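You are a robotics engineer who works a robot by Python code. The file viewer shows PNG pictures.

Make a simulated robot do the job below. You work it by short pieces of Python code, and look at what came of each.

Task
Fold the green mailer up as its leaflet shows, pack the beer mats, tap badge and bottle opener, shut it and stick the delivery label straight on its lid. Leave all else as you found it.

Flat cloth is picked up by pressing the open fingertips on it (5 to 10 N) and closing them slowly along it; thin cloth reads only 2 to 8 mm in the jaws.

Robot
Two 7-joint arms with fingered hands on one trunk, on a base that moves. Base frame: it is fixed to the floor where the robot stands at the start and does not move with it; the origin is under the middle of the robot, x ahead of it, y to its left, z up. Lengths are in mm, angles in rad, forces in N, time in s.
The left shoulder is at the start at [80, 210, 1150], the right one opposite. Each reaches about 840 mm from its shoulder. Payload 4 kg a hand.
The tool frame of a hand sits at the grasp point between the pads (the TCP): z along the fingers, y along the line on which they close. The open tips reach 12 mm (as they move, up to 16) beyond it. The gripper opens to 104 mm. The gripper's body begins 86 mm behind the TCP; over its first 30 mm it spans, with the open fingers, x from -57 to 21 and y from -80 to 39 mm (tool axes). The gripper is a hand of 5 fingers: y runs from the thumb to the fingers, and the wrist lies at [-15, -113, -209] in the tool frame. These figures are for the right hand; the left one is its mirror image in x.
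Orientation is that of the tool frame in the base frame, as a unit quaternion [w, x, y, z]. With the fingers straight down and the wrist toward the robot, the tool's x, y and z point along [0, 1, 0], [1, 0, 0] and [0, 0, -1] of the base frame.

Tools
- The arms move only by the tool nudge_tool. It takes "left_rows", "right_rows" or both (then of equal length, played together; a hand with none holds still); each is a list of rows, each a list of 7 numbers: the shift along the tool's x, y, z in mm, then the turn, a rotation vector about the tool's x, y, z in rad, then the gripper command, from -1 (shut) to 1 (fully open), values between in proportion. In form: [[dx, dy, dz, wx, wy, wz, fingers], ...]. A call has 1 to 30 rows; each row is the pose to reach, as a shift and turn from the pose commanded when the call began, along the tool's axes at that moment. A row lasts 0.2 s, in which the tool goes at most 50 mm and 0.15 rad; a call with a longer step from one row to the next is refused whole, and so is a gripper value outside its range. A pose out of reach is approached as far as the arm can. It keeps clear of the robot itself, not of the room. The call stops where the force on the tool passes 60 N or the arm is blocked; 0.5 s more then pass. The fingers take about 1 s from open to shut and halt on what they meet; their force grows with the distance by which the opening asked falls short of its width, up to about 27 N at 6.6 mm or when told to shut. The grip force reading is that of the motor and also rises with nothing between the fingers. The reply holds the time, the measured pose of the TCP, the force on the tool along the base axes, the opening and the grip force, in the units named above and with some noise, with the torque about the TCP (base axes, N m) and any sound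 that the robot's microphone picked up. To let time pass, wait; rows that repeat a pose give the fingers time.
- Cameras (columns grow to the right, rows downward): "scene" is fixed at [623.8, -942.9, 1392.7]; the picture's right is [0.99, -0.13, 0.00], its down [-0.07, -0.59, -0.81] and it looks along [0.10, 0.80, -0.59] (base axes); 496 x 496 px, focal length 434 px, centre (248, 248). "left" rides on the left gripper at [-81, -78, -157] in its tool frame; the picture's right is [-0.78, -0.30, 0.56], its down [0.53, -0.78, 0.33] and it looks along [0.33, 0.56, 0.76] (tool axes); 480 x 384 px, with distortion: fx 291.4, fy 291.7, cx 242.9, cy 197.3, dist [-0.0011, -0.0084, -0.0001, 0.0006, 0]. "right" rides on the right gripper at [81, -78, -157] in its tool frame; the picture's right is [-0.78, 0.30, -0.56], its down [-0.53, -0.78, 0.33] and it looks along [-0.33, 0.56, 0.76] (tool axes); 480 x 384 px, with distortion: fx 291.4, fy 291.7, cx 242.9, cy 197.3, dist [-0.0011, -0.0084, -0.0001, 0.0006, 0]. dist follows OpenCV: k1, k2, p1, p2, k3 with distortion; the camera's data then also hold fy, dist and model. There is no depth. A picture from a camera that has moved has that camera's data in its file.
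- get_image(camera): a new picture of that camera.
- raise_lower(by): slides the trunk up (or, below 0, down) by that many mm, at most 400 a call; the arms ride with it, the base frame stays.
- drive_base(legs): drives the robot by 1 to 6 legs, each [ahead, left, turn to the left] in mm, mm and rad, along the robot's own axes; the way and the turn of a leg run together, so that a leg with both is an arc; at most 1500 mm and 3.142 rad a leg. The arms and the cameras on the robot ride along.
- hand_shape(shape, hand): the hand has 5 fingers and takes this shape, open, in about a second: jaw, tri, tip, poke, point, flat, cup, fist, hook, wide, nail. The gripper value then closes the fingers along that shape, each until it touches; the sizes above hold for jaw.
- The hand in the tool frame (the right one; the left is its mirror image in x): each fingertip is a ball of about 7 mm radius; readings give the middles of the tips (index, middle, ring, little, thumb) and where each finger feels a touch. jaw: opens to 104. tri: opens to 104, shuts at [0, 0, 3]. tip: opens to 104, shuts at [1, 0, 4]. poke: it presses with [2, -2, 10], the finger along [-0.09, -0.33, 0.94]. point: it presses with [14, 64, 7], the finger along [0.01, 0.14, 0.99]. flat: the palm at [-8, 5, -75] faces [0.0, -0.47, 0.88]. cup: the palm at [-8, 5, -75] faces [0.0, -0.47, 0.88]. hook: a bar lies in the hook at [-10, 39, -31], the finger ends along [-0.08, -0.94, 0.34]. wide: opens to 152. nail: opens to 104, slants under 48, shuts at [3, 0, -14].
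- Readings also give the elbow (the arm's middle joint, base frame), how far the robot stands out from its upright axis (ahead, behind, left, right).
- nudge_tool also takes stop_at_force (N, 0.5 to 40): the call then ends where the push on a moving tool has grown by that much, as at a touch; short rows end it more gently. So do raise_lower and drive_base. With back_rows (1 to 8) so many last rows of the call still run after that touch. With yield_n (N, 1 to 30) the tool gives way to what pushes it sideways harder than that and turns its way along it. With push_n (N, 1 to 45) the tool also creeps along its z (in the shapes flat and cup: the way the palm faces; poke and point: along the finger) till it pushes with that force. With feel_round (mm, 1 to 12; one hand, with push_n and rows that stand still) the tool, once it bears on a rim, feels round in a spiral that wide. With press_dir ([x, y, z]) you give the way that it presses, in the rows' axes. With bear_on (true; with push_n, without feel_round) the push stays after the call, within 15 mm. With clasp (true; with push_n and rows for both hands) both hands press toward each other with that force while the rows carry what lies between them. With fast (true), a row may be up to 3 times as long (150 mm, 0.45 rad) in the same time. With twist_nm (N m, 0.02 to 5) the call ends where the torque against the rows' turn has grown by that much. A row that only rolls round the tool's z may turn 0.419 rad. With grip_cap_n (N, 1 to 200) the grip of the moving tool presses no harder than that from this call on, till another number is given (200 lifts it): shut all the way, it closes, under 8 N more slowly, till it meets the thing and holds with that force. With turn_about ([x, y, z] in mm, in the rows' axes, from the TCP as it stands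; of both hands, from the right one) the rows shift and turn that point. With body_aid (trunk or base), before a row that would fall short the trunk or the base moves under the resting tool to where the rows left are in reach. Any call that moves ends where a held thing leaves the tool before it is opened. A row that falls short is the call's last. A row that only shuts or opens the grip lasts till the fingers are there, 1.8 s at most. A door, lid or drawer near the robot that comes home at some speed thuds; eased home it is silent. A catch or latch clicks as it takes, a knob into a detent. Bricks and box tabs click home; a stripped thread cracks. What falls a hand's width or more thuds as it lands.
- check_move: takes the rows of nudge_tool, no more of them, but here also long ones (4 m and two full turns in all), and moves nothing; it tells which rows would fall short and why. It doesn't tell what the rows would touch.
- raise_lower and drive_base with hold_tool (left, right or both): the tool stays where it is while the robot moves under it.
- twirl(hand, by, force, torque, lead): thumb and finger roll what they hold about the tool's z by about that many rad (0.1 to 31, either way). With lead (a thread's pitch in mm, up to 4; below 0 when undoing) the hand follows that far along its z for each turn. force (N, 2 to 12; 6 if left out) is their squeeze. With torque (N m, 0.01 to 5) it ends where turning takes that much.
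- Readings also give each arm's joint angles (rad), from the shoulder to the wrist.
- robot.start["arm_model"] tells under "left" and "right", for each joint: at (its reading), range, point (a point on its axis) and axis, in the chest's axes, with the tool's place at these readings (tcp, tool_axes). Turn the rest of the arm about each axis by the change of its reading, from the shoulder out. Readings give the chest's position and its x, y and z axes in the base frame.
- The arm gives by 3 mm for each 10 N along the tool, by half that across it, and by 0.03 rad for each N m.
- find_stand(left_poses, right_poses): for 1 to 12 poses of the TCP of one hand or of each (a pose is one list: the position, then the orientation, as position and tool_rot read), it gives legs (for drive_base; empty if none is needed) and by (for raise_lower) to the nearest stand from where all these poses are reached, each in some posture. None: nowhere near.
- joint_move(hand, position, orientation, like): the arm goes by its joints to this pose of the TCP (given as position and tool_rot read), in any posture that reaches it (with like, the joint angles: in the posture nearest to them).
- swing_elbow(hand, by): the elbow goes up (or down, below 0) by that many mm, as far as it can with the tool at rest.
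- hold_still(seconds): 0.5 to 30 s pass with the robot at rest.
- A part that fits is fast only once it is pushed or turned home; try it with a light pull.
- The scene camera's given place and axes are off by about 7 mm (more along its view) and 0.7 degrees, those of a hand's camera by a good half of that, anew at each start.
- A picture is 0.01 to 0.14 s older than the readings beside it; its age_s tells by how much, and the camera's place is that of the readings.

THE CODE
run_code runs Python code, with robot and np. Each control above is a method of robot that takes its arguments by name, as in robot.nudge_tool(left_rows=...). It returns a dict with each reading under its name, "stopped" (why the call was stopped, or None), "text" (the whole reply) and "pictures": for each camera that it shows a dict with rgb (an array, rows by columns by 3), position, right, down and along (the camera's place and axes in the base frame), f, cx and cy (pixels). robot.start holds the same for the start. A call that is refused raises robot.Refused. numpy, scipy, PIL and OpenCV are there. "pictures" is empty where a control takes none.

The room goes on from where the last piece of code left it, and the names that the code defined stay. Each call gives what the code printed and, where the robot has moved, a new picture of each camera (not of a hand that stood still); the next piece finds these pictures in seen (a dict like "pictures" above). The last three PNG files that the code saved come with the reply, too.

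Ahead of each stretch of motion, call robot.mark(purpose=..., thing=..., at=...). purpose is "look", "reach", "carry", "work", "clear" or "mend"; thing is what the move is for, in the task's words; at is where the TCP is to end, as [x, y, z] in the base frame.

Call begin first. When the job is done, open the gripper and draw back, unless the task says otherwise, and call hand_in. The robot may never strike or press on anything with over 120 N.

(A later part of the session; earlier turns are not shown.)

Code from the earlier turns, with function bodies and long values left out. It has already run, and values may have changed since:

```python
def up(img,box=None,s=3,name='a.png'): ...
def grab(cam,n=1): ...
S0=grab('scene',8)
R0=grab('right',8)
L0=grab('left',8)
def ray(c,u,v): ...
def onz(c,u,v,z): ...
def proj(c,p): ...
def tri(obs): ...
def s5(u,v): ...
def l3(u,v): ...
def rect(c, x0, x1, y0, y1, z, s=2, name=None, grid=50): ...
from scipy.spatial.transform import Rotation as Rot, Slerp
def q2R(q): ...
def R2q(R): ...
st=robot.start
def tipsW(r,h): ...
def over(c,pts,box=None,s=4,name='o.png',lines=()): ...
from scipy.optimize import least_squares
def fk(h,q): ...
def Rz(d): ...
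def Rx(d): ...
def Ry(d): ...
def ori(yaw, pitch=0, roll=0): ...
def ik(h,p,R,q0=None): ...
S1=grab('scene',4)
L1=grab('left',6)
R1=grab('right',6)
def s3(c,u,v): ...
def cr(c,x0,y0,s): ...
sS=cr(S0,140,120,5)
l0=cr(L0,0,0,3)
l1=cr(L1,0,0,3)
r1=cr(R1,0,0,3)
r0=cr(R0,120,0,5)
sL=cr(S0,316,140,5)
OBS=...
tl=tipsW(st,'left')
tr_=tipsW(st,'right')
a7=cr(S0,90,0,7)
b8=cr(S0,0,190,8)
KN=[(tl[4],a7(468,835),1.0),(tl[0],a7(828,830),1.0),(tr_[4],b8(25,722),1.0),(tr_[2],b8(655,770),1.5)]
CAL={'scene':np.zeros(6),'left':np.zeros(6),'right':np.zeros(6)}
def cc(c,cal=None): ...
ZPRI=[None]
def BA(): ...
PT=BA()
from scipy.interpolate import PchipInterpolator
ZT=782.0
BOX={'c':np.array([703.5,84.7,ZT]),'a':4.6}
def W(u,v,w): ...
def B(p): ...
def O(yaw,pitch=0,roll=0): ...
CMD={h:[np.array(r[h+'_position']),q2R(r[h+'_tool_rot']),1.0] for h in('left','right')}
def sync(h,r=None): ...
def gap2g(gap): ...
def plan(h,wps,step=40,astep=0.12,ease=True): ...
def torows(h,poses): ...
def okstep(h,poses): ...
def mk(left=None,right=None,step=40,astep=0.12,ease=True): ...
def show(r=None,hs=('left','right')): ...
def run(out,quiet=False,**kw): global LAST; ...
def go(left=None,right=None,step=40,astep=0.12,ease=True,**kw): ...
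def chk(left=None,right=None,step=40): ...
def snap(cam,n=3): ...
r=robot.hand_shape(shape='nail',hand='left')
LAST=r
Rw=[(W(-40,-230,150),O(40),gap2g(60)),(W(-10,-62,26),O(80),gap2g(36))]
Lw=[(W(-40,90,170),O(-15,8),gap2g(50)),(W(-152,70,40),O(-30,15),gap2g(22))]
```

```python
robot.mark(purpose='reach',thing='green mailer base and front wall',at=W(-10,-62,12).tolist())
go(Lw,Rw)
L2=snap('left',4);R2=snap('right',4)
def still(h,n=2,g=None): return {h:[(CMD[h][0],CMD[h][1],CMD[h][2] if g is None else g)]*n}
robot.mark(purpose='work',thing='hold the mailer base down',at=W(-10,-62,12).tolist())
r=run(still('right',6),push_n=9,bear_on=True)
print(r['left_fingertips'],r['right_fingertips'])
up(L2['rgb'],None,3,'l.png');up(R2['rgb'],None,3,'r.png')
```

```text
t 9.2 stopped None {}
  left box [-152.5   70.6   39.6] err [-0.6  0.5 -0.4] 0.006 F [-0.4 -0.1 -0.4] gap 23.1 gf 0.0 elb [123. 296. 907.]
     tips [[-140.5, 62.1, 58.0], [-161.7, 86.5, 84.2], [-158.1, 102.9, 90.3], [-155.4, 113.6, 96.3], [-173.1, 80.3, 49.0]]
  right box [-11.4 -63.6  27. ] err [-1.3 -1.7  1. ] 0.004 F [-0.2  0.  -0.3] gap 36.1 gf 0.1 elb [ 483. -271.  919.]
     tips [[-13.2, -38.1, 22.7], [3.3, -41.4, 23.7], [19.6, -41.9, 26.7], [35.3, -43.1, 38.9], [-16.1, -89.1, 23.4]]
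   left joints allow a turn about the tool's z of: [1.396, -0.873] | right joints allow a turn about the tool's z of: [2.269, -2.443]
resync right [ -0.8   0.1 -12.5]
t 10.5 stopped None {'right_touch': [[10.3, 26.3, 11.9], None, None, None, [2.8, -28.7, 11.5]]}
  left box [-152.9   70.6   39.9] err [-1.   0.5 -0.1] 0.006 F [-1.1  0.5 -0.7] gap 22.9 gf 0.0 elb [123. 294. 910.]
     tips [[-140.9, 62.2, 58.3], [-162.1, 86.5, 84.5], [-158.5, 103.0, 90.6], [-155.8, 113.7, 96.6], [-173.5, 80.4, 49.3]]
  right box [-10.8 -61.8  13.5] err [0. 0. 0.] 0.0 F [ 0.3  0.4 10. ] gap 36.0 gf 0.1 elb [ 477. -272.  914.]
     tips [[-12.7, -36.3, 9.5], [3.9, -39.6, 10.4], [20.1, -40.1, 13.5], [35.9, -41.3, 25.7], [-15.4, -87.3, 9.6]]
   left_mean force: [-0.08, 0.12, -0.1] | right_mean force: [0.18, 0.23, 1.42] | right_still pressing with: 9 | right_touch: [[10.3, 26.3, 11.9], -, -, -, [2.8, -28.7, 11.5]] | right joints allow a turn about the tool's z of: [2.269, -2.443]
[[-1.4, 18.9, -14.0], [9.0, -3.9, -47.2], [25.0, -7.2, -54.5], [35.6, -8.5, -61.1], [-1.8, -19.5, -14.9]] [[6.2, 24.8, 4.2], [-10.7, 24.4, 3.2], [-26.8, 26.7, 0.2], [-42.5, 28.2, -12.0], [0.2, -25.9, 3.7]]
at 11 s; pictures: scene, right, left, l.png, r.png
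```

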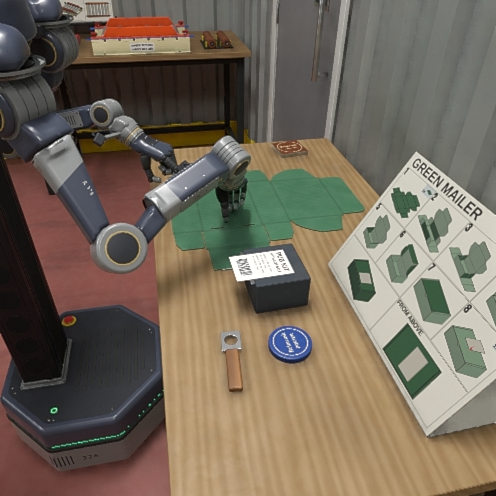

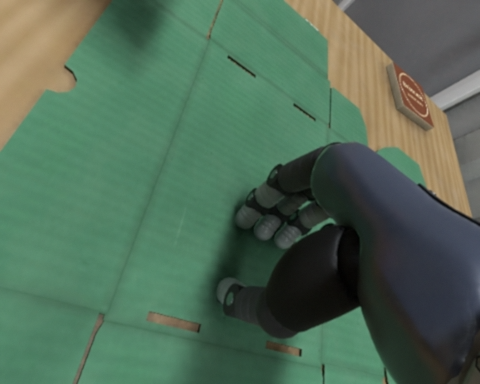

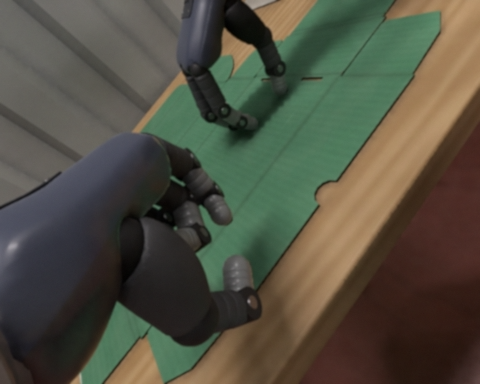

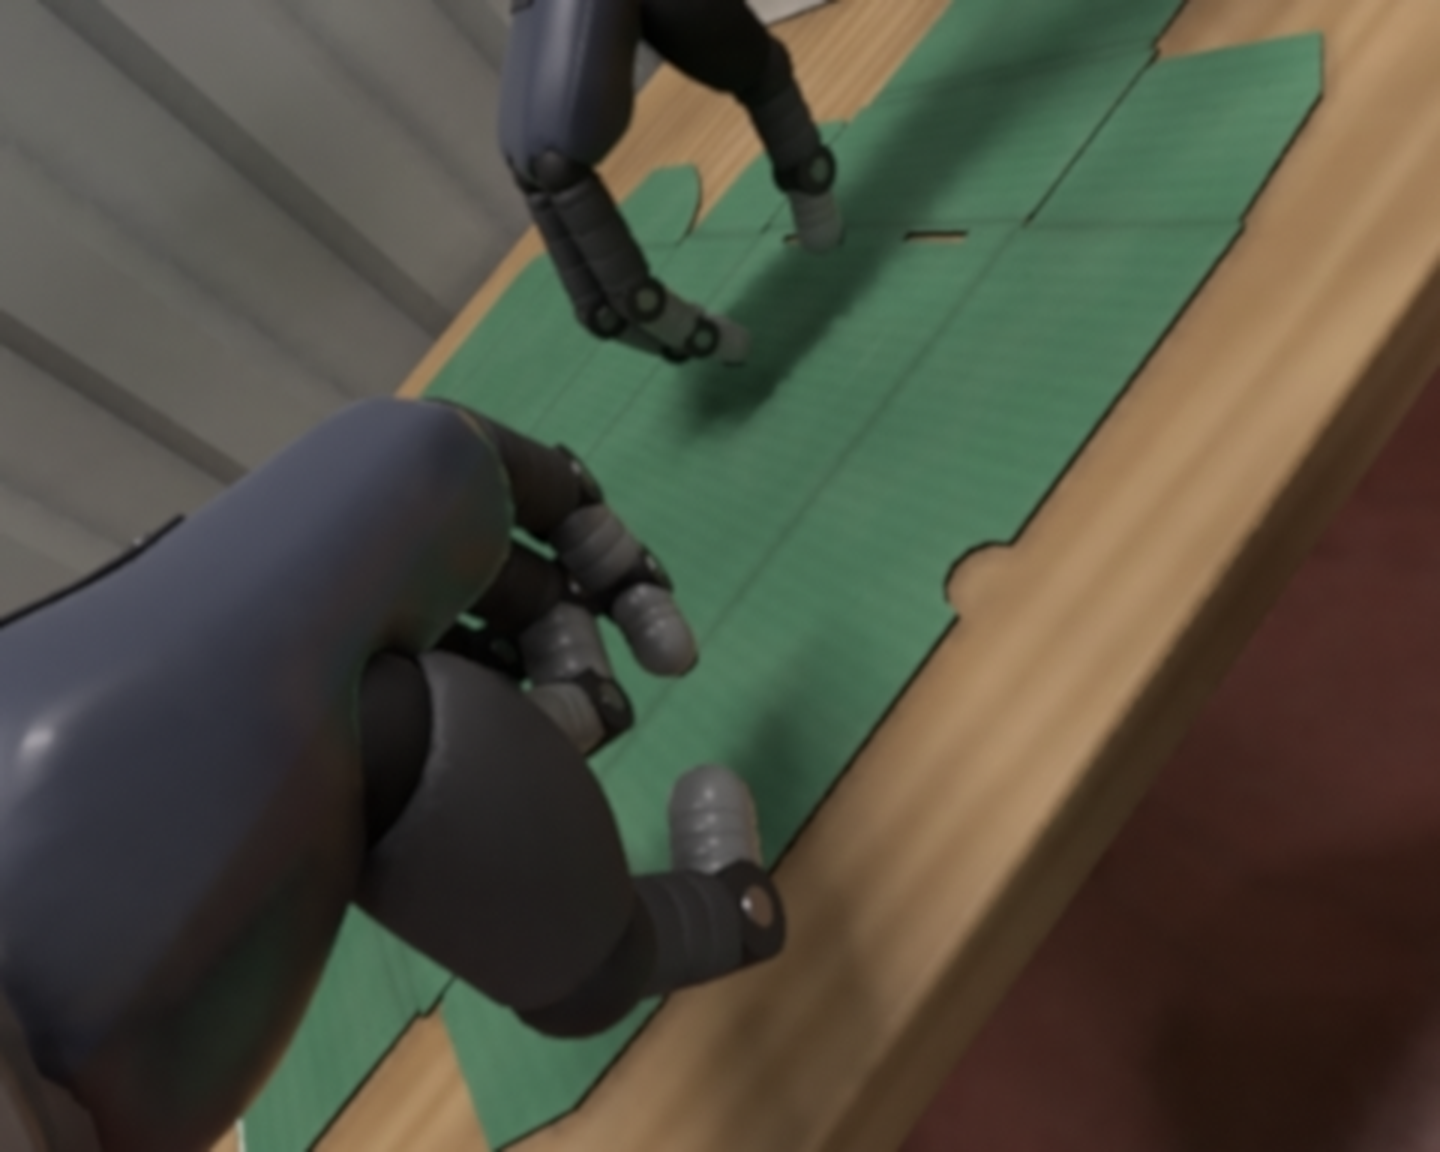

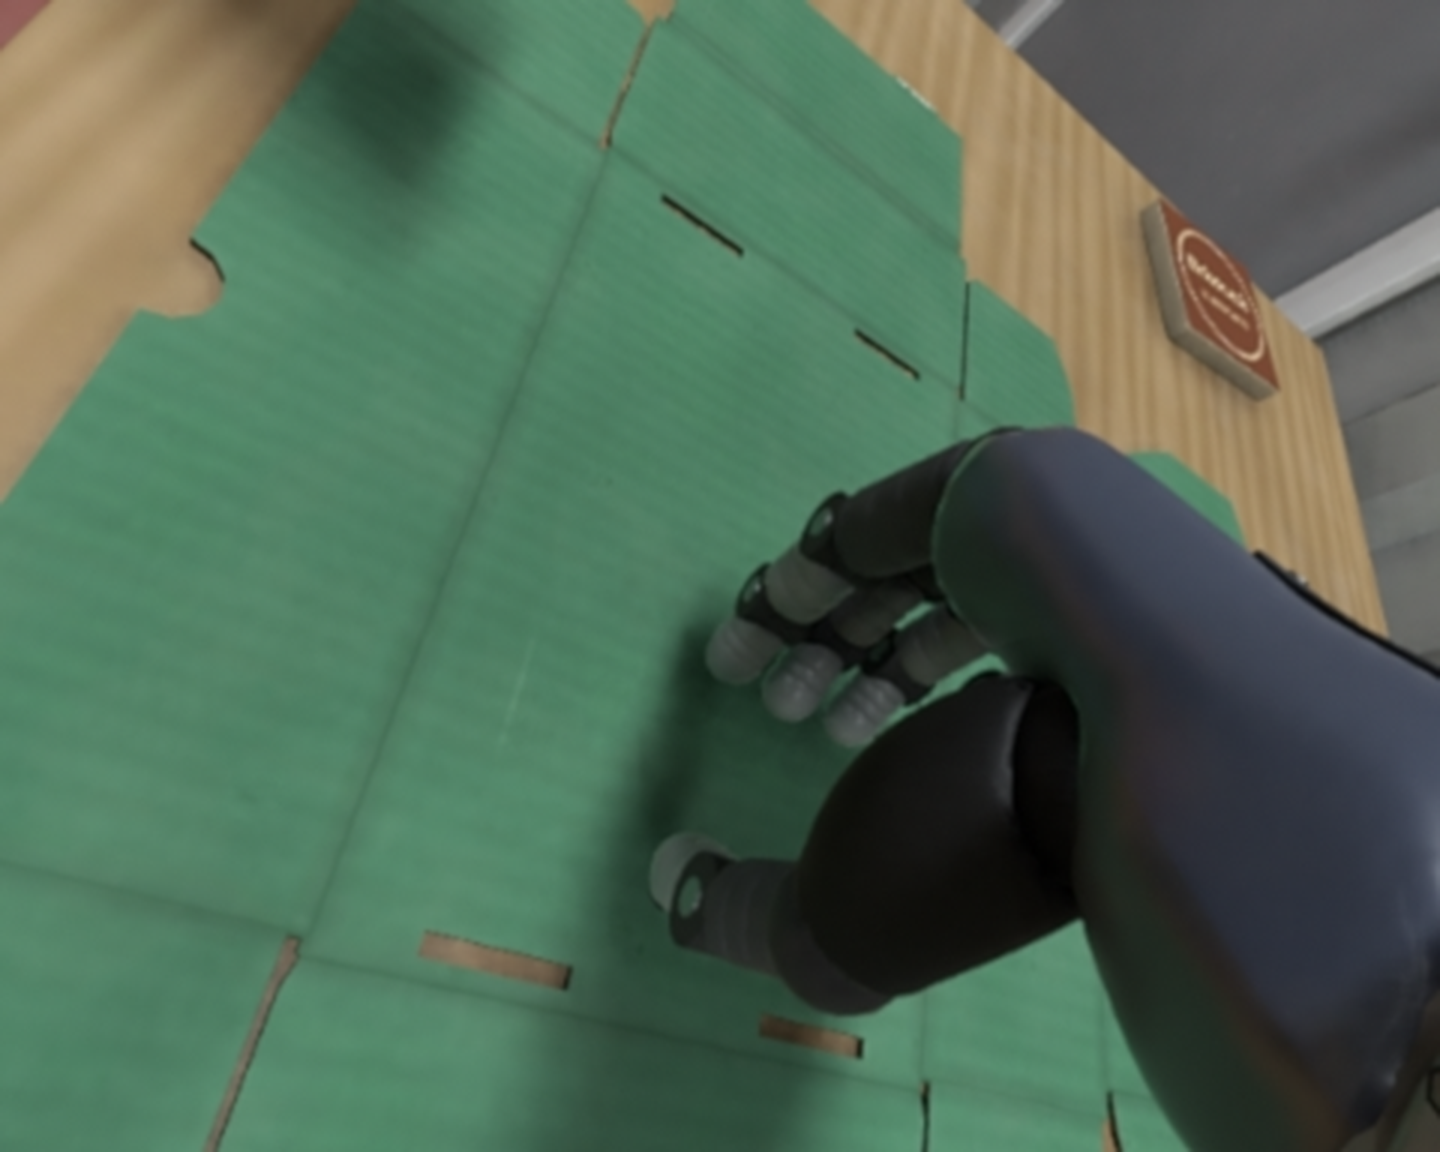

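```python
l2=cr(L2,0,0,3); r2=cr(R2,0,0,3)
OBS['FR']+=[l2(1028,222),r2(303,955)]; OBS['slotFR']+=[l2(937,236),r2(495,960)]; OBS['slotBR']+=[r2(810,1036)]; OBS['slotFL']+=[r2(703,226)]; OBS['slotBL']+=[r2(887,354)]
OBS['BL']+=[r2(962,400)];OBS['BR']+=[r2(927,1083),l2(766,231)];OBS['FL']=[sS(265,337),r2(607,148)]
OBS['notchL']=[l0(1052,1008),l2(958,616),r2(191,239)];OBS['notchR']=[l0(1105,981),l2(1012,542),r2(138,310)]
OBS['frontTR']=[l0(1345,851),l2(1244,228)];OBS['earFRa']=[sS(325,637),l2(1321,33)];OBS['innLb']=[sS(470,200),r2(962,137)]
OBS['_matA']=[sS(660,112),r2(1161,200)];OBS['_matB']=[sS(712,172),r2(1190,330)];OBS['_matC']=[sS(838,154),r2(1280,390)]
ZPRI[0]=783.7
PT=BA()
for n,p in PT.items(): print(n,np.round(B(p),1),[np.round(proj(cc(c),p)-[u,v],1).tolist() for c,u,v in OBS[n]])
def tool_plane(c,u,v,r,h,x):
    o,d=ray(cc(c),u,v); R=q2R(r[h+'_tool_rot']); o=R.T@(o-r[h+'_position']); d=R.T@d
    return o+d*(x-o[0])/d[0]
print(tool_plane(*l2(760,905),LAST,'left',-11),tool_plane(*l2(712,803),LAST,'left',-2))
```

```text
cost 80.32661907603166 n 266 z 783.4305287543945
scene [ 4.1 -7.   0.7] [-0.45  0.45 -0.76]
left [0.1 1.9 2.6] [-0.46  0.28  0.17]
right [-1.3  0.  -0. ] [ 0.02 -0.14 -0.24]
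lidTR [ 298.3 -103.9    1.5] [[0.5, 0.7], [-0.2, -0.4], [0.0, 1.1]]
wingR [ 271.  -170.7    1.5] [[0.0, 0.0], [0.4, -0.3], [-0.2, 0.2]]
hingeR [ 153.4 -107.1    1.3] [[-0.4, -0.2], [-1.0, 1.1], [0.4, -1.1]]
hingeL [153.7 114.5   1.3] [[-0.9, -0.6], [0.1, -0.2], [-0.1, -0.1]]
BL [ 78.1 118.9   1.5] [[0.5, -0.4], [0.3, -0.3], [-0.0, -0.4], [-0.9, -0.6]]
lidTL [300.3 107.1   1.4] [[-0.7, 0.3], [-0.2, -0.3]]
wingL [271.6 174.6   1.4] [[-0.3, 0.1], [-0.1, -0.2]]
earBRf [  81.9 -183.     1.3] [[1.0, -0.5], [0.3, -0.6], [-0.6, 0.1]]
earBRc [ 133.4 -184.6    1.3] [[-0.7, 0.1], [-0.0, -0.3], [0.0, -0.2]]
innRb [  69.7 -270.1    1.5] [[-0.0, 0.2], [0.2, -0.0]]
innRf [ -70.6 -269.5    1.3] [[-0.0, -1.2], [0.1, 0.1]]
BR [  78.1 -113.6    1.5] [[0.4, 0.1], [-0.1, 0.1], [-0.4, 0.1], [-1.1, -0.1]]
FR [ -76.3 -115.2    1.2] [[1.0, -0.8], [0.8, -0.4], [-1.2, 0.0], [-0.3, -0.1]]
slotFR [ -41.1 -108.8    1.6] [[-0.2, 0.2], [0.7, 0.6], [-0.2, 0.3], [0.3, 0.1]]
slotBR [  40.  -109.     1.4] [[0.1, 0.1], [0.5, 0.8], [0.4, 0.0]]
slotFL [-39.9 116.    1.5] [[0.4, 0.1], [0.1, 0.7], [0.1, 0.1]]
slotBL [ 41.  116.    1.5] [[0.2, 0.1], [0.1, 0.4], [0.1, 0.1]]
notch [-147.8    1.7    1.4] [[-0.4, 0.2], [-0.1, -0.1]]
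innLf [-69.3 276.7   1.4] [[-0.2, 0.0], [-0.0, -0.1]]
_leafBL [ 185.3 -301.6    4.3] [[0.3, -0.0], [0.5, 0.3], [0.0, -0.4]]
_labNL [ -45.4 -323.6   73.6] [[0.3, -0.1], [-0.3, 0.1], [0.3, 0.0]]
_labNR [ -43.  -400.3   74.3] [[-0.0, -0.1], [0.1, -0.1], [-0.1, 0.1]]
_labFR [  71.7 -395.7   74.8] [[0.2, -0.3], [-0.1, 0.1], [0.1, 0.1]]
_labFL [  68.8 -319.4   74.4] [[-0.0, 0.0], [0.0, -0.0]]
_dispBFR [-7.900e+00 -4.184e+02  3.000e-01] [[0.0, -0.1], [-0.0, 0.1]]
_dispTBL [  94.5 -299.    70.9] [[-0.0, -0.2], [0.1, 0.4], [0.4, -0.1]]
_dispTBR [  97.7 -415.4   71.6] [[-0.1, -0.1], [0.2, -0.2], [-0.1, 0.3]]
_dispBFL [ -10.6 -301.3    0.7] [[0.1, 0.1], [-0.2, -0.1]]
_opNL [ -84.9 -457.6    4.5] [[0.2, -0.0], [0.0, -0.0], [-0.1, 0.1]]
_opFL [ -50.9 -462.4    4.2] [[-0.4, 0.2], [-0.1, -0.1], [0.2, -0.2]]
_leafBR [ 188.7 -721.3    2.4] [[0.1, -0.1], [-0.0, 0.2]]
FL [-77.1 120.7   1.4] [[0.4, -1.1], [-0.2, 0.1]]
notchL [-151.1   14.8    1.4] [[0.5, -0.3], [0.2, 0.0], [0.3, -0.3]]
notchR [-151.4   -8.2    1.7] [[-1.1, 0.4], [0.1, 0.0], [-0.1, 0.4]]
frontTR [-151.2 -112.4    1.1] [[-0.6, 0.3], [0.1, -0.7]]
earFRa [-132.9 -184.5    1.5] [[-22.0, 2.5], [-0.3, -0.0]]
innLb [ 71.6 278.7   1.4] [[-0.1, -0.5], [-0.1, 0.1]]
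_matA [220.3 359.   12.1] [[0.1, 1.1], [0.1, -0.2]]
_matB [229.5 258.2  14. ] [[0.1, 0.7], [0.1, -0.2]]
_matC [322.2 278.2  13. ] [[0.0, 0.0], [0.0, -0.0]]
[-11.         -43.59033689 -31.78302286] [ -2.         -19.99278785 -20.72220873]
at 11 s; pictures: none, as the robot has not moved
```

```python
del OBS['earFRa']
BOX['c']=W(0.7,3.2,0)
TH_N=np.array([-1.8,-19.5,-14.9])   # left thumb tip centre, nail shape, gap 23
def at(pt,u,v,w,R): return W(u,v,w)-R@np.asarray(pt,float)
def down(h): return (CMD[h][1].T@np.array([0,0,-1.])).tolist()
Rn=O(-15,10)
robot.mark(purpose='reach',thing='green mailer front wall',at=at(TH_N,-166,70,10,Rn).tolist())
go(left=[(at(TH_N,-167,70,15,Rn),Rn)],step=15,astep=0.08)
r=run(still('left',4),push_n=2,press_dir=down('left'))
La=snap('left',3); up(La['rgb'],(160,190,340,360),6,'l.png')
```

```text
t 12.1 stopped None {'right_touch': [[10.9, 26.6, 11.9], None, None, None, [4.1, -28.8, 11.4]]}
  left box [-145.6   68.7    4.2] err [-0.3  2.5  0.5] 0.003 F [ 0.1 -0.3 -0.4] gap 22.9 gf 0.0 elb [130. 273. 903.]
     tips [[-130.4, 63.1, 21.3], [-155.0, 80.5, 50.0], [-155.2, 97.2, 56.6], [-154.7, 108.0, 62.8], [-167.1, 72.6, 15.4]]
  right box [-10.5 -66.1  12.2] err [ 1.1 -1.  -1.3] 0.005 F [ 0.4  0.1 10.4] gap 37.1 gf 0.1 elb [ 477. -272.  914.]
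     tips [[-13.0, -40.7, 8.4], [4.3, -43.9, 9.1], [20.5, -44.4, 12.1], [36.2, -45.6, 24.3], [-14.8, -90.9, 9.1]]
   right_still pressing with: 9 | right_touch: [[10.9, 26.6, 11.9], -, -, -, [4.1, -28.8, 11.4]] | left joints allow a turn about the tool's z of: [1.745, -1.222]
resync left [-1.7  1.8 -3.7]
t 13.4 stopped None {'right_touch': [[9.4, 26.2, 12.0], None, None, None, [4.2, -29.3, 12.2]]}
  left box [-147.1   68.1    0. ] err [0. 0. 0.] 0.0 F [ 0.5  0.5 -0.7] gap 22.9 gf 0.0 elb [126. 270. 903.]
     tips [[-131.8, 62.5, 17.1], [-156.4, 80.0, 45.8], [-156.6, 96.6, 52.4], [-156.2, 107.5, 58.6], [-168.6, 72.0, 11.2]]
  right box [-10.7 -65.6  12.4] err [ 0.8 -0.5 -1.1] 0.01 F [-0.1  1.8  9.3] gap 35.8 gf 0.1 elb [ 476. -272.  915.]
     tips [[-12.0, -40.8, 7.6], [4.0, -43.4, 9.1], [20.2, -43.9, 12.2], [36.0, -45.1, 24.4], [-15.2, -91.0, 9.4]]
   left_mean force: [0.0, -0.01, 0.18] | right_mean force: [-0.25, 1.31, 9.59] | right_still pressing with: 9 | right_touch: [[9.4, 26.2, 12.0], -, -, -, [4.2, -29.3, 12.2]] | left joints allow a turn about the tool's z of: [1.745, -1.047]
at 13 s; pictures: scene, left, l.png
```

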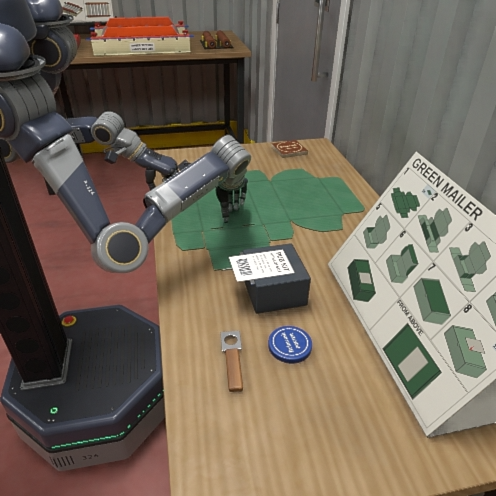

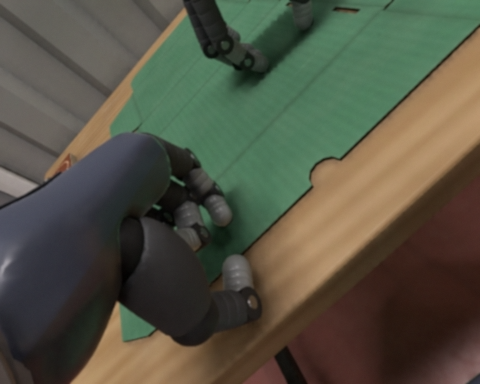

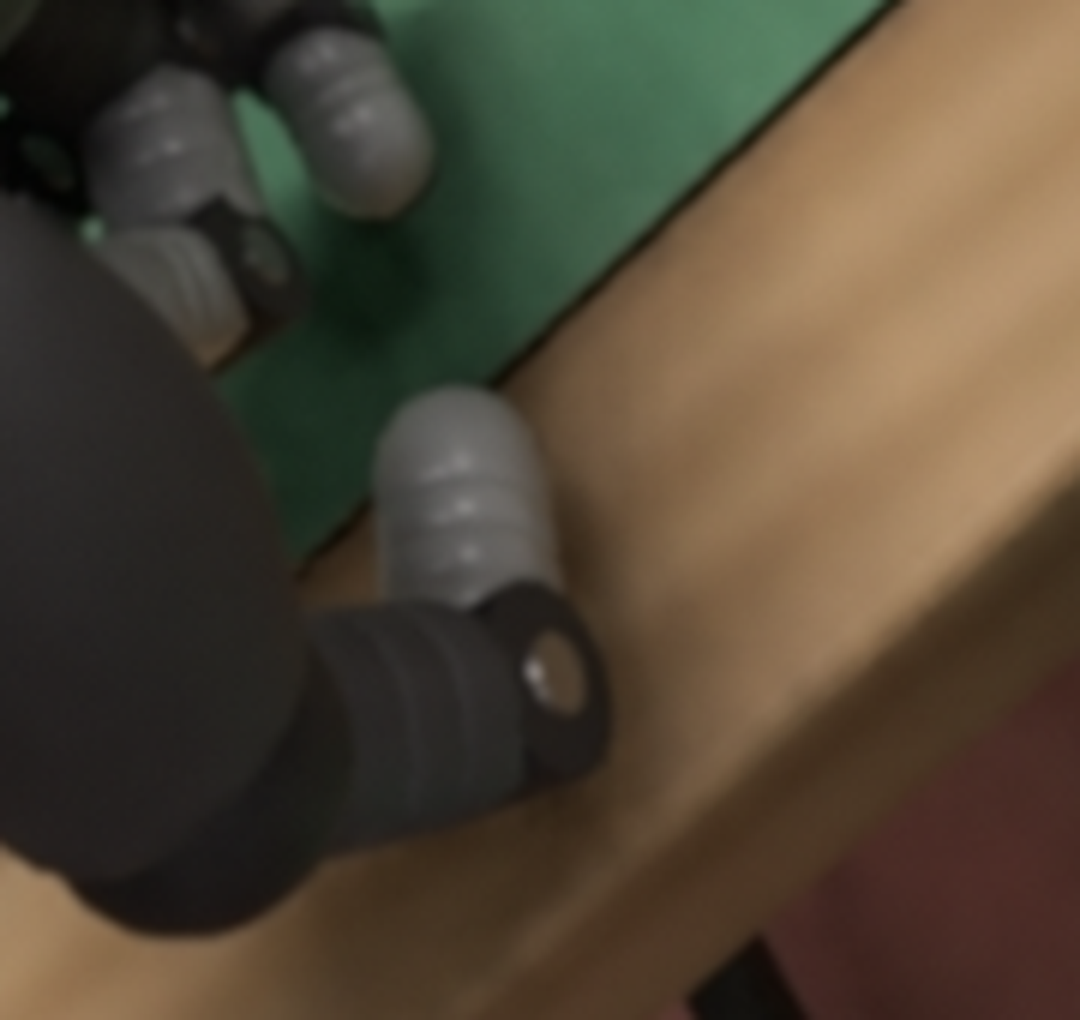

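```python
def line(h,offs,g=None):
    p,R,g0=CMD[h]; return {h:[(p+Rz(BOX['a'])@np.array(o,float),R,g0 if g is None else g) for o in offs]}
robot.mark(purpose='work',thing='get under the front wall',at=W(-133,68,0).tolist())
r=run(line('left',[(0,0,0)]*2+[(d,0,0) for d in (2,4,6,8,10,12,14,14)]),push_n=2.5,press_dir=down('left'))
La=snap('left',3); up(La['rgb'],(160,190,340,360),6,'l.png')
```

```text
resync left [-2.   0.4 -6.4]
t 15.9 stopped None {'left_touch': [None, None, None, None, [2.3, -17.7, -7.3]], 'right_touch': [[9.8, 26.1, 12.3], None, None, None, [4.3, -28.8, 12.4]]}
  left box [-135.    68.6   -6.4] err [0. 0. 0.] 0.0 F [-4.1  1.3  4.4] gap 23.3 gf 0.0 elb [142. 268. 892.]
     tips [[-119.7, 63.1, 10.7], [-144.2, 80.4, 39.4], [-144.5, 97.1, 46.0], [-144.1, 108.0, 52.3], [-156.5, 72.9, 4.6]]
  right box [-11.9 -66.3  12.9] err [-0.3 -1.3 -0.6] 0.005 F [ 0.8 -0.4 11.2] gap 33.0 gf 0.0 elb [ 476. -272.  916.]
     tips [[-12.8, -41.6, 8.3], [3.1, -42.0, 8.8], [19.1, -44.6, 12.8], [34.8, -45.8, 25.0], [-16.0, -90.9, 10.0]]
   left_touch: [-, -, -, -, [2.3, -17.7, -7.3]] | right_still pressing with: 9 | right_touch: [[9.8, 26.1, 12.3], -, -, -, [4.3, -28.8, 12.4]] | left joints allow a turn about the tool's z of: [1.745, -3.316]
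at 16 s; pictures: scene, right, left, l.png
```

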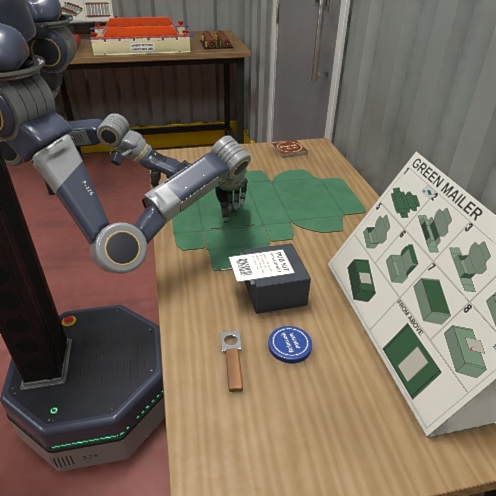

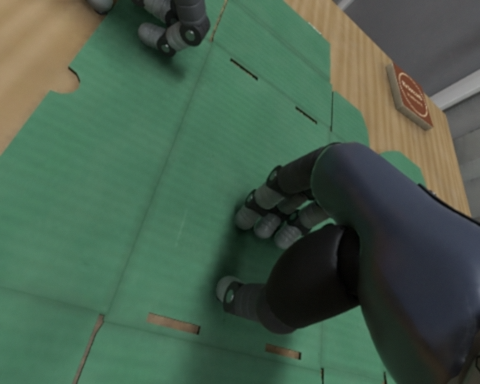

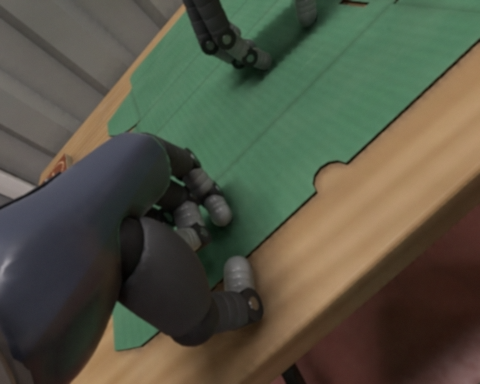

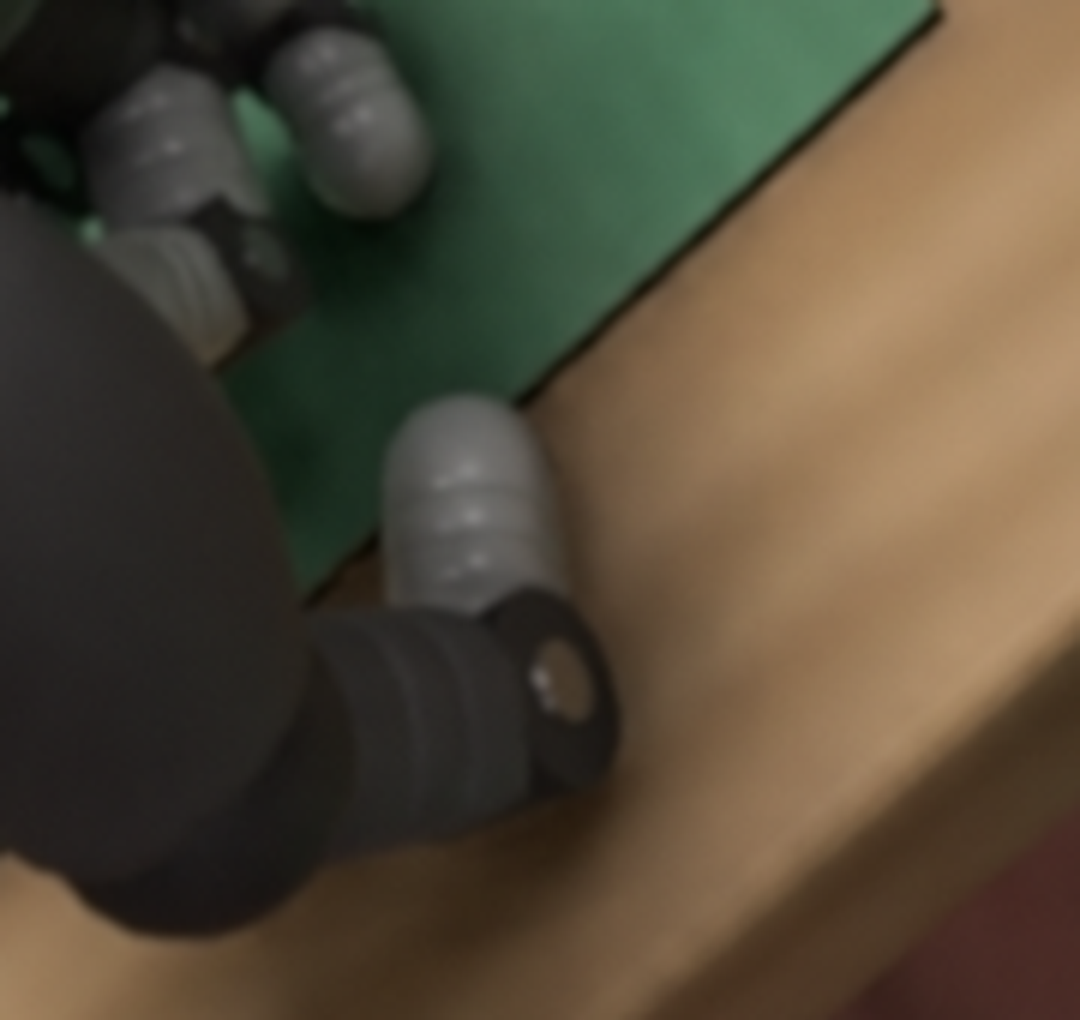

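```python
Ra=snap('right',4)
def outline(w=1.5):
    ls=[[(-77.3,-117,w),(-77.3,117,w),(77.3,117,w),(77.3,-117,w),(-77.3,-117,w)],[(-77,-116,w),(-152,-116,w),(-152,116,w),(-77,116,w)],[(-152,-11.5,w),(-145,-11.5,w)],[(-152,11.5,w),(-145,11.5,w)]]
    for s in(-1,1):
        for a in(-1,1): ls.append([(a*24.5,s*112.5,w),(a*56.5,s*112.5,w)])
    return [[W(*p) for p in l] for l in ls]
over(cc(Ra),tipsW(LAST,'left'),None,3,'r.png',outline())
over(cc(La),tipsW(LAST,'left'),None,3,'l.png',outline())
over(cc(Ra),tipsW(LAST,'left'),(40,0,220,110),7,'r2.png')
print(B(LAST['left_position']+q2R(LAST['left_tool_rot'])@np.array(LAST['left_touch'][4])),LAST['left_torque'])
```

```text
[-152.44137094   75.65067634   -2.27009191] [0.03, 0.05, 0.02]
at 16 s; pictures: r.png, l.png, r2.png
```

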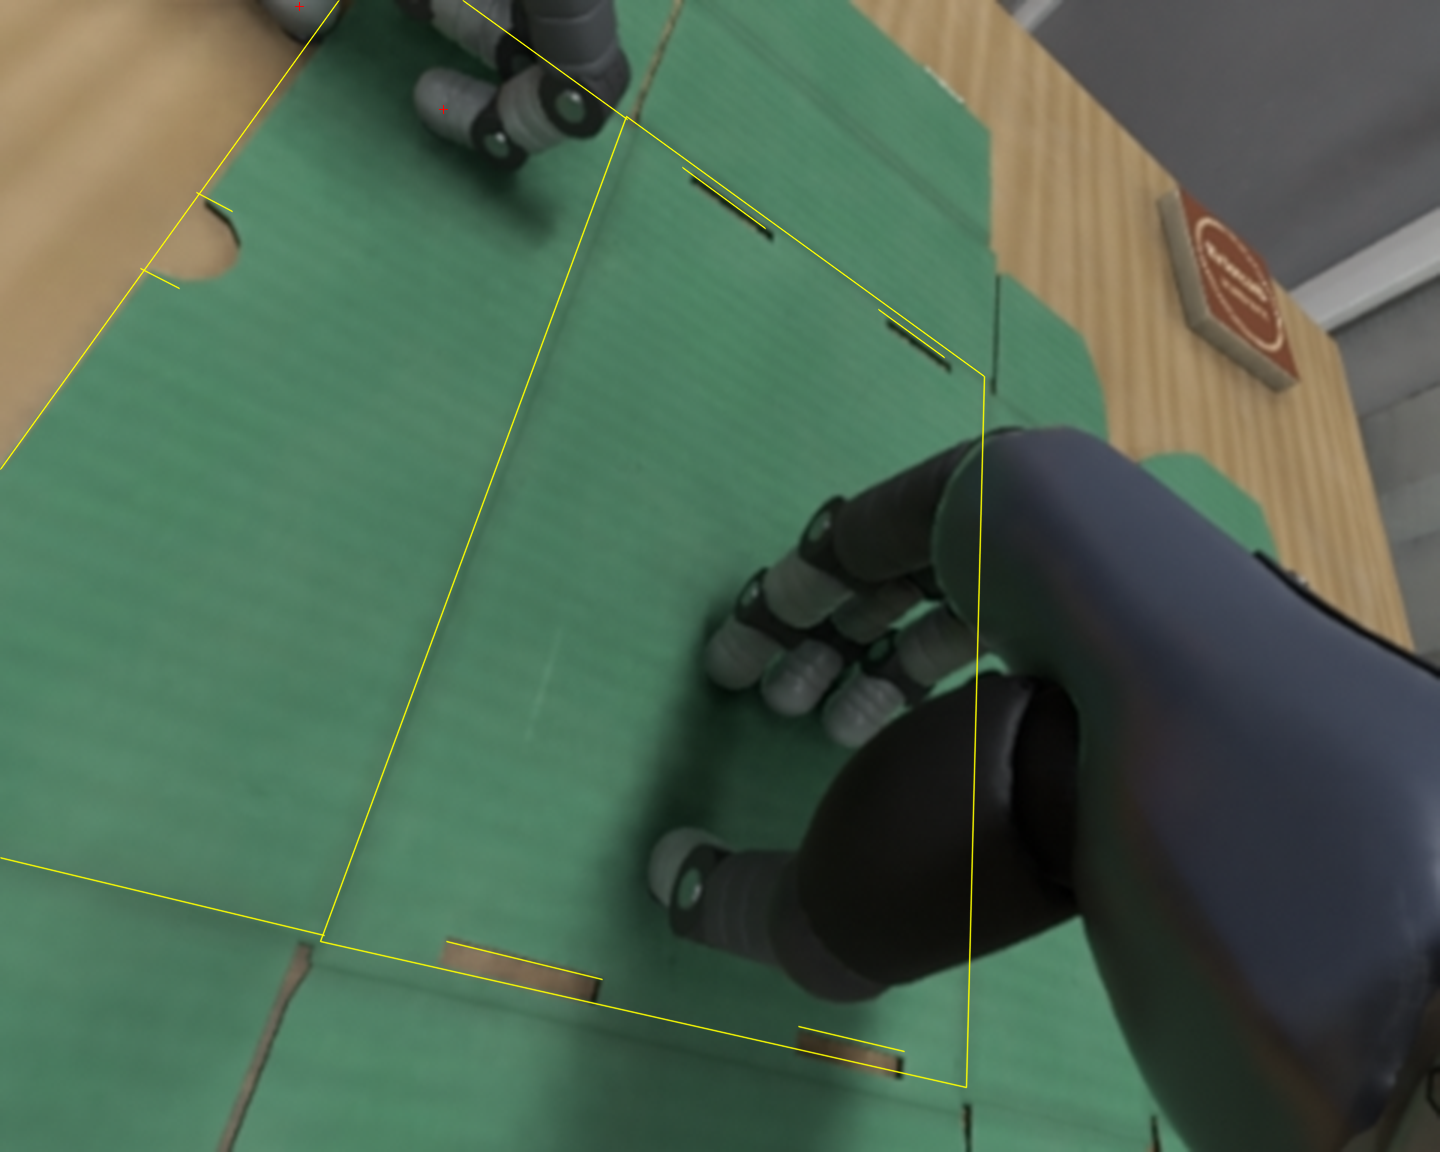

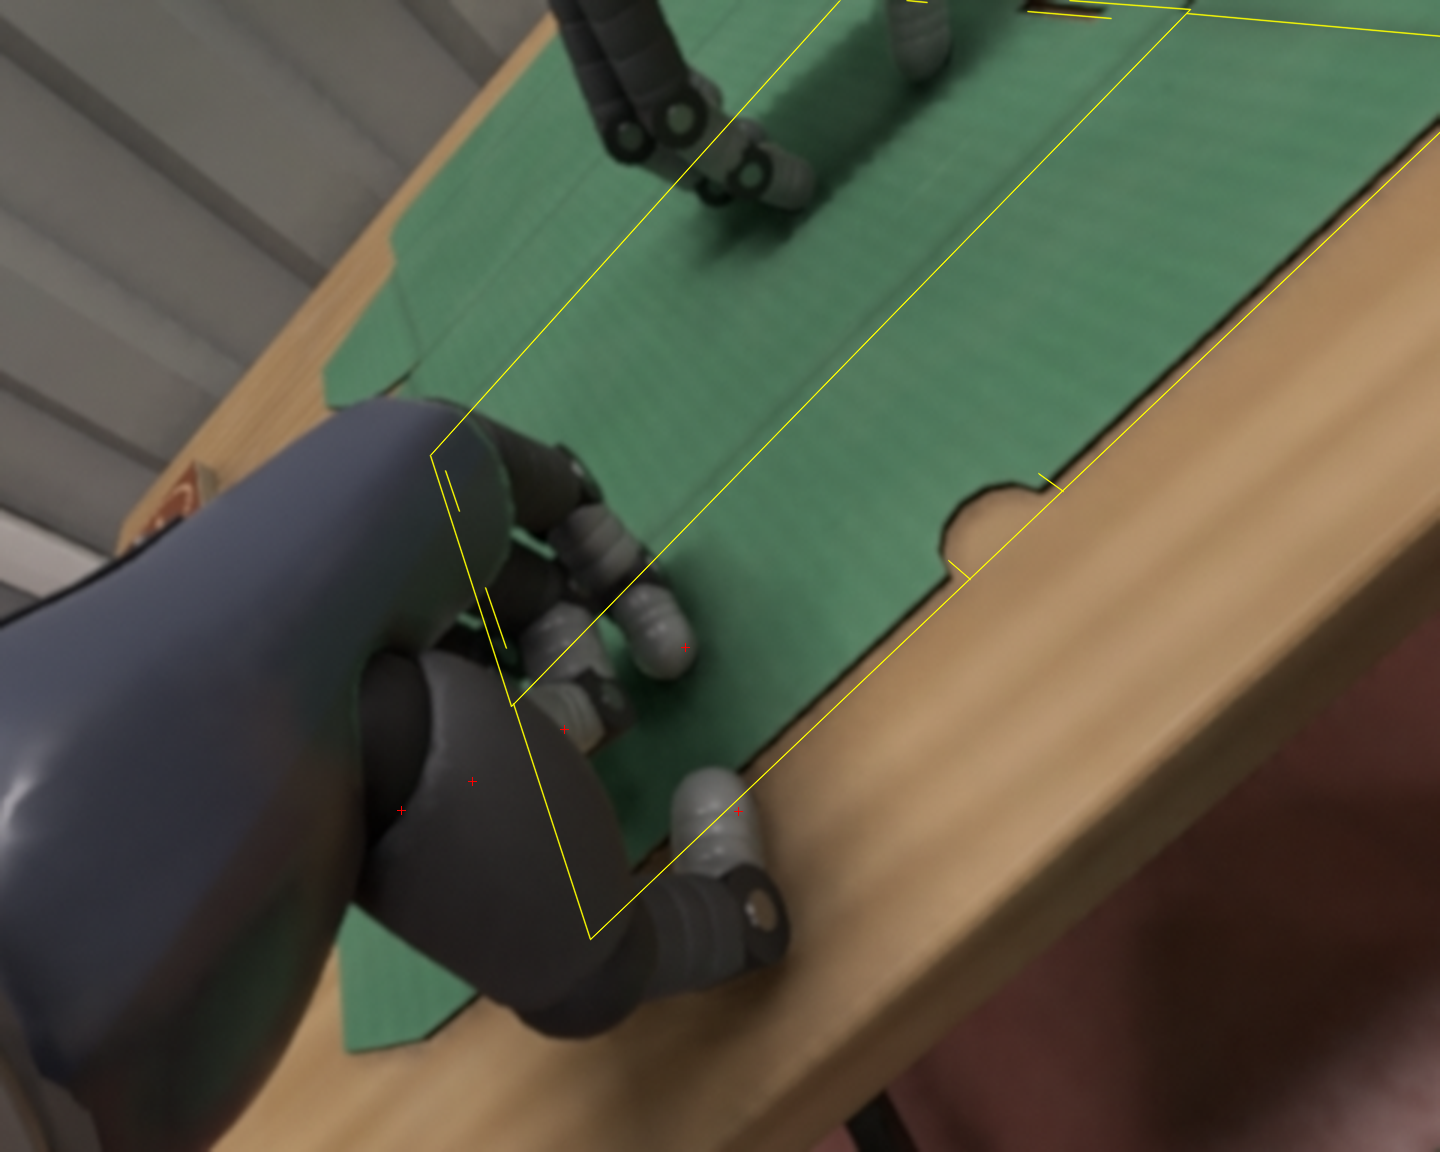

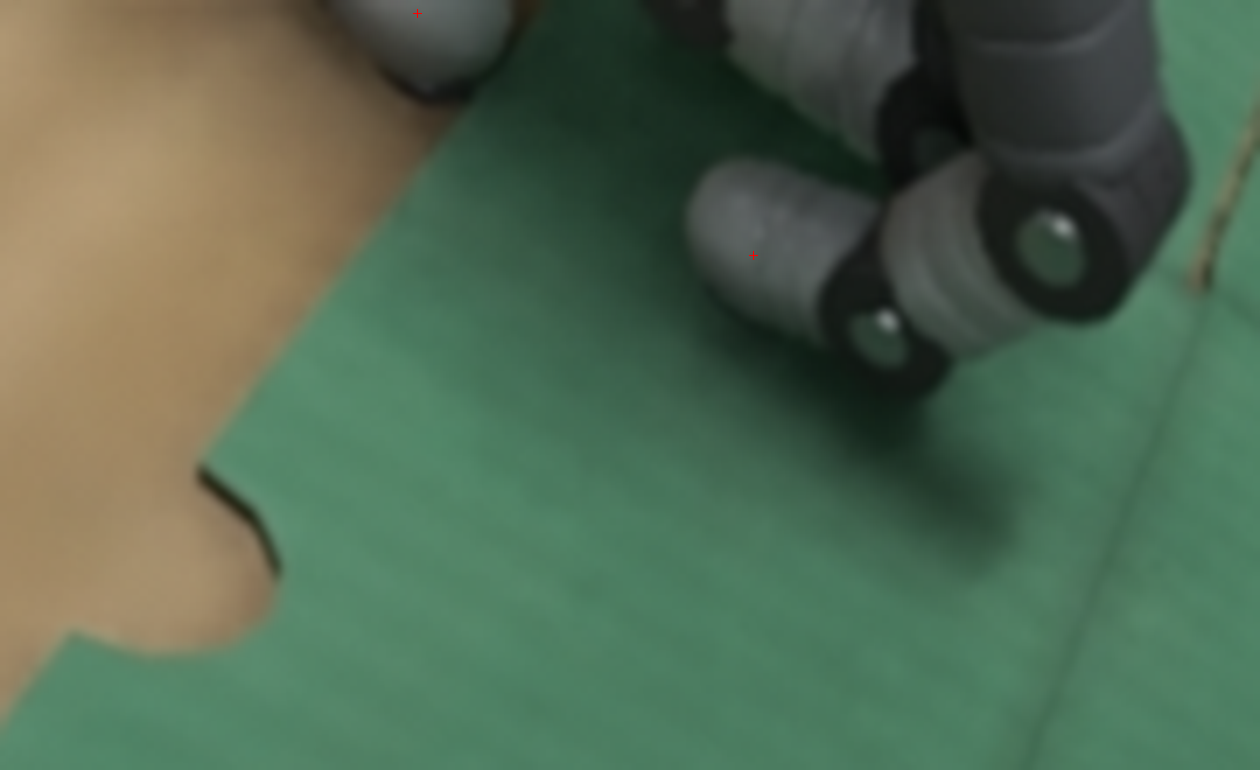

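```python
r=run(line('left',[(1.5,0,0.3),(3,0,0.3),(4,0,0.3),(4,0,0.3),(4,0,0.3)]))
Lb=snap('left',3);Rb=snap('right',4)
over(cc(Rb),[],(40,0,220,110),7,'r2.png',outline())
over(cc(Lb),[],(160,130,400,340),5,'l.png',outline())
```

```text
t 17.4 stopped None {'left_touch': [None, None, None, None, [1.2, -16.2, -6.8]], 'right_touch': [[10.0, 27.9, 12.5], None, None, None, [3.3, -32.2, 12.5]]}
  left box [-129.9   68.1   -6. ] err [ 1.1 -0.4  0.1] 0.002 F [-3.6  0.1  2. ] gap 23.3 gf 0.0 elb [146. 272. 890.]
     tips [[-114.6, 62.6, 11.1], [-139.2, 79.9, 39.8], [-139.5, 96.5, 46.4], [-139.1, 107.4, 52.7], [-151.5, 72.4, 4.9]]
  right box [-12.2 -65.7  13.7] err [-0.7 -0.7  0.2] 0.006 F [ 1.3 -0.   8.3] gap 35.0 gf 0.1 elb [ 476. -272.  916.]
     tips [[-13.3, -38.4, 8.8], [3.0, -43.5, 9.4], [18.8, -44.0, 13.6], [34.5, -45.3, 25.8], [-17.6, -94.0, 9.5]]
   left_mean force: [-4.11, 0.96, 2.41] | left_touch: [-, -, -, -, [1.2, -16.2, -6.8]] | right_mean force: [1.23, -0.09, 9.27] | right_still pressing with: 9 | right_touch: [[10.0, 27.9, 12.5], -, -, -, [3.3, -32.2, 12.5]] | left joints allow a turn about the tool's z of: [1.745, -1.047]
at 17 s; pictures: scene, left, r2.png, l.png
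```

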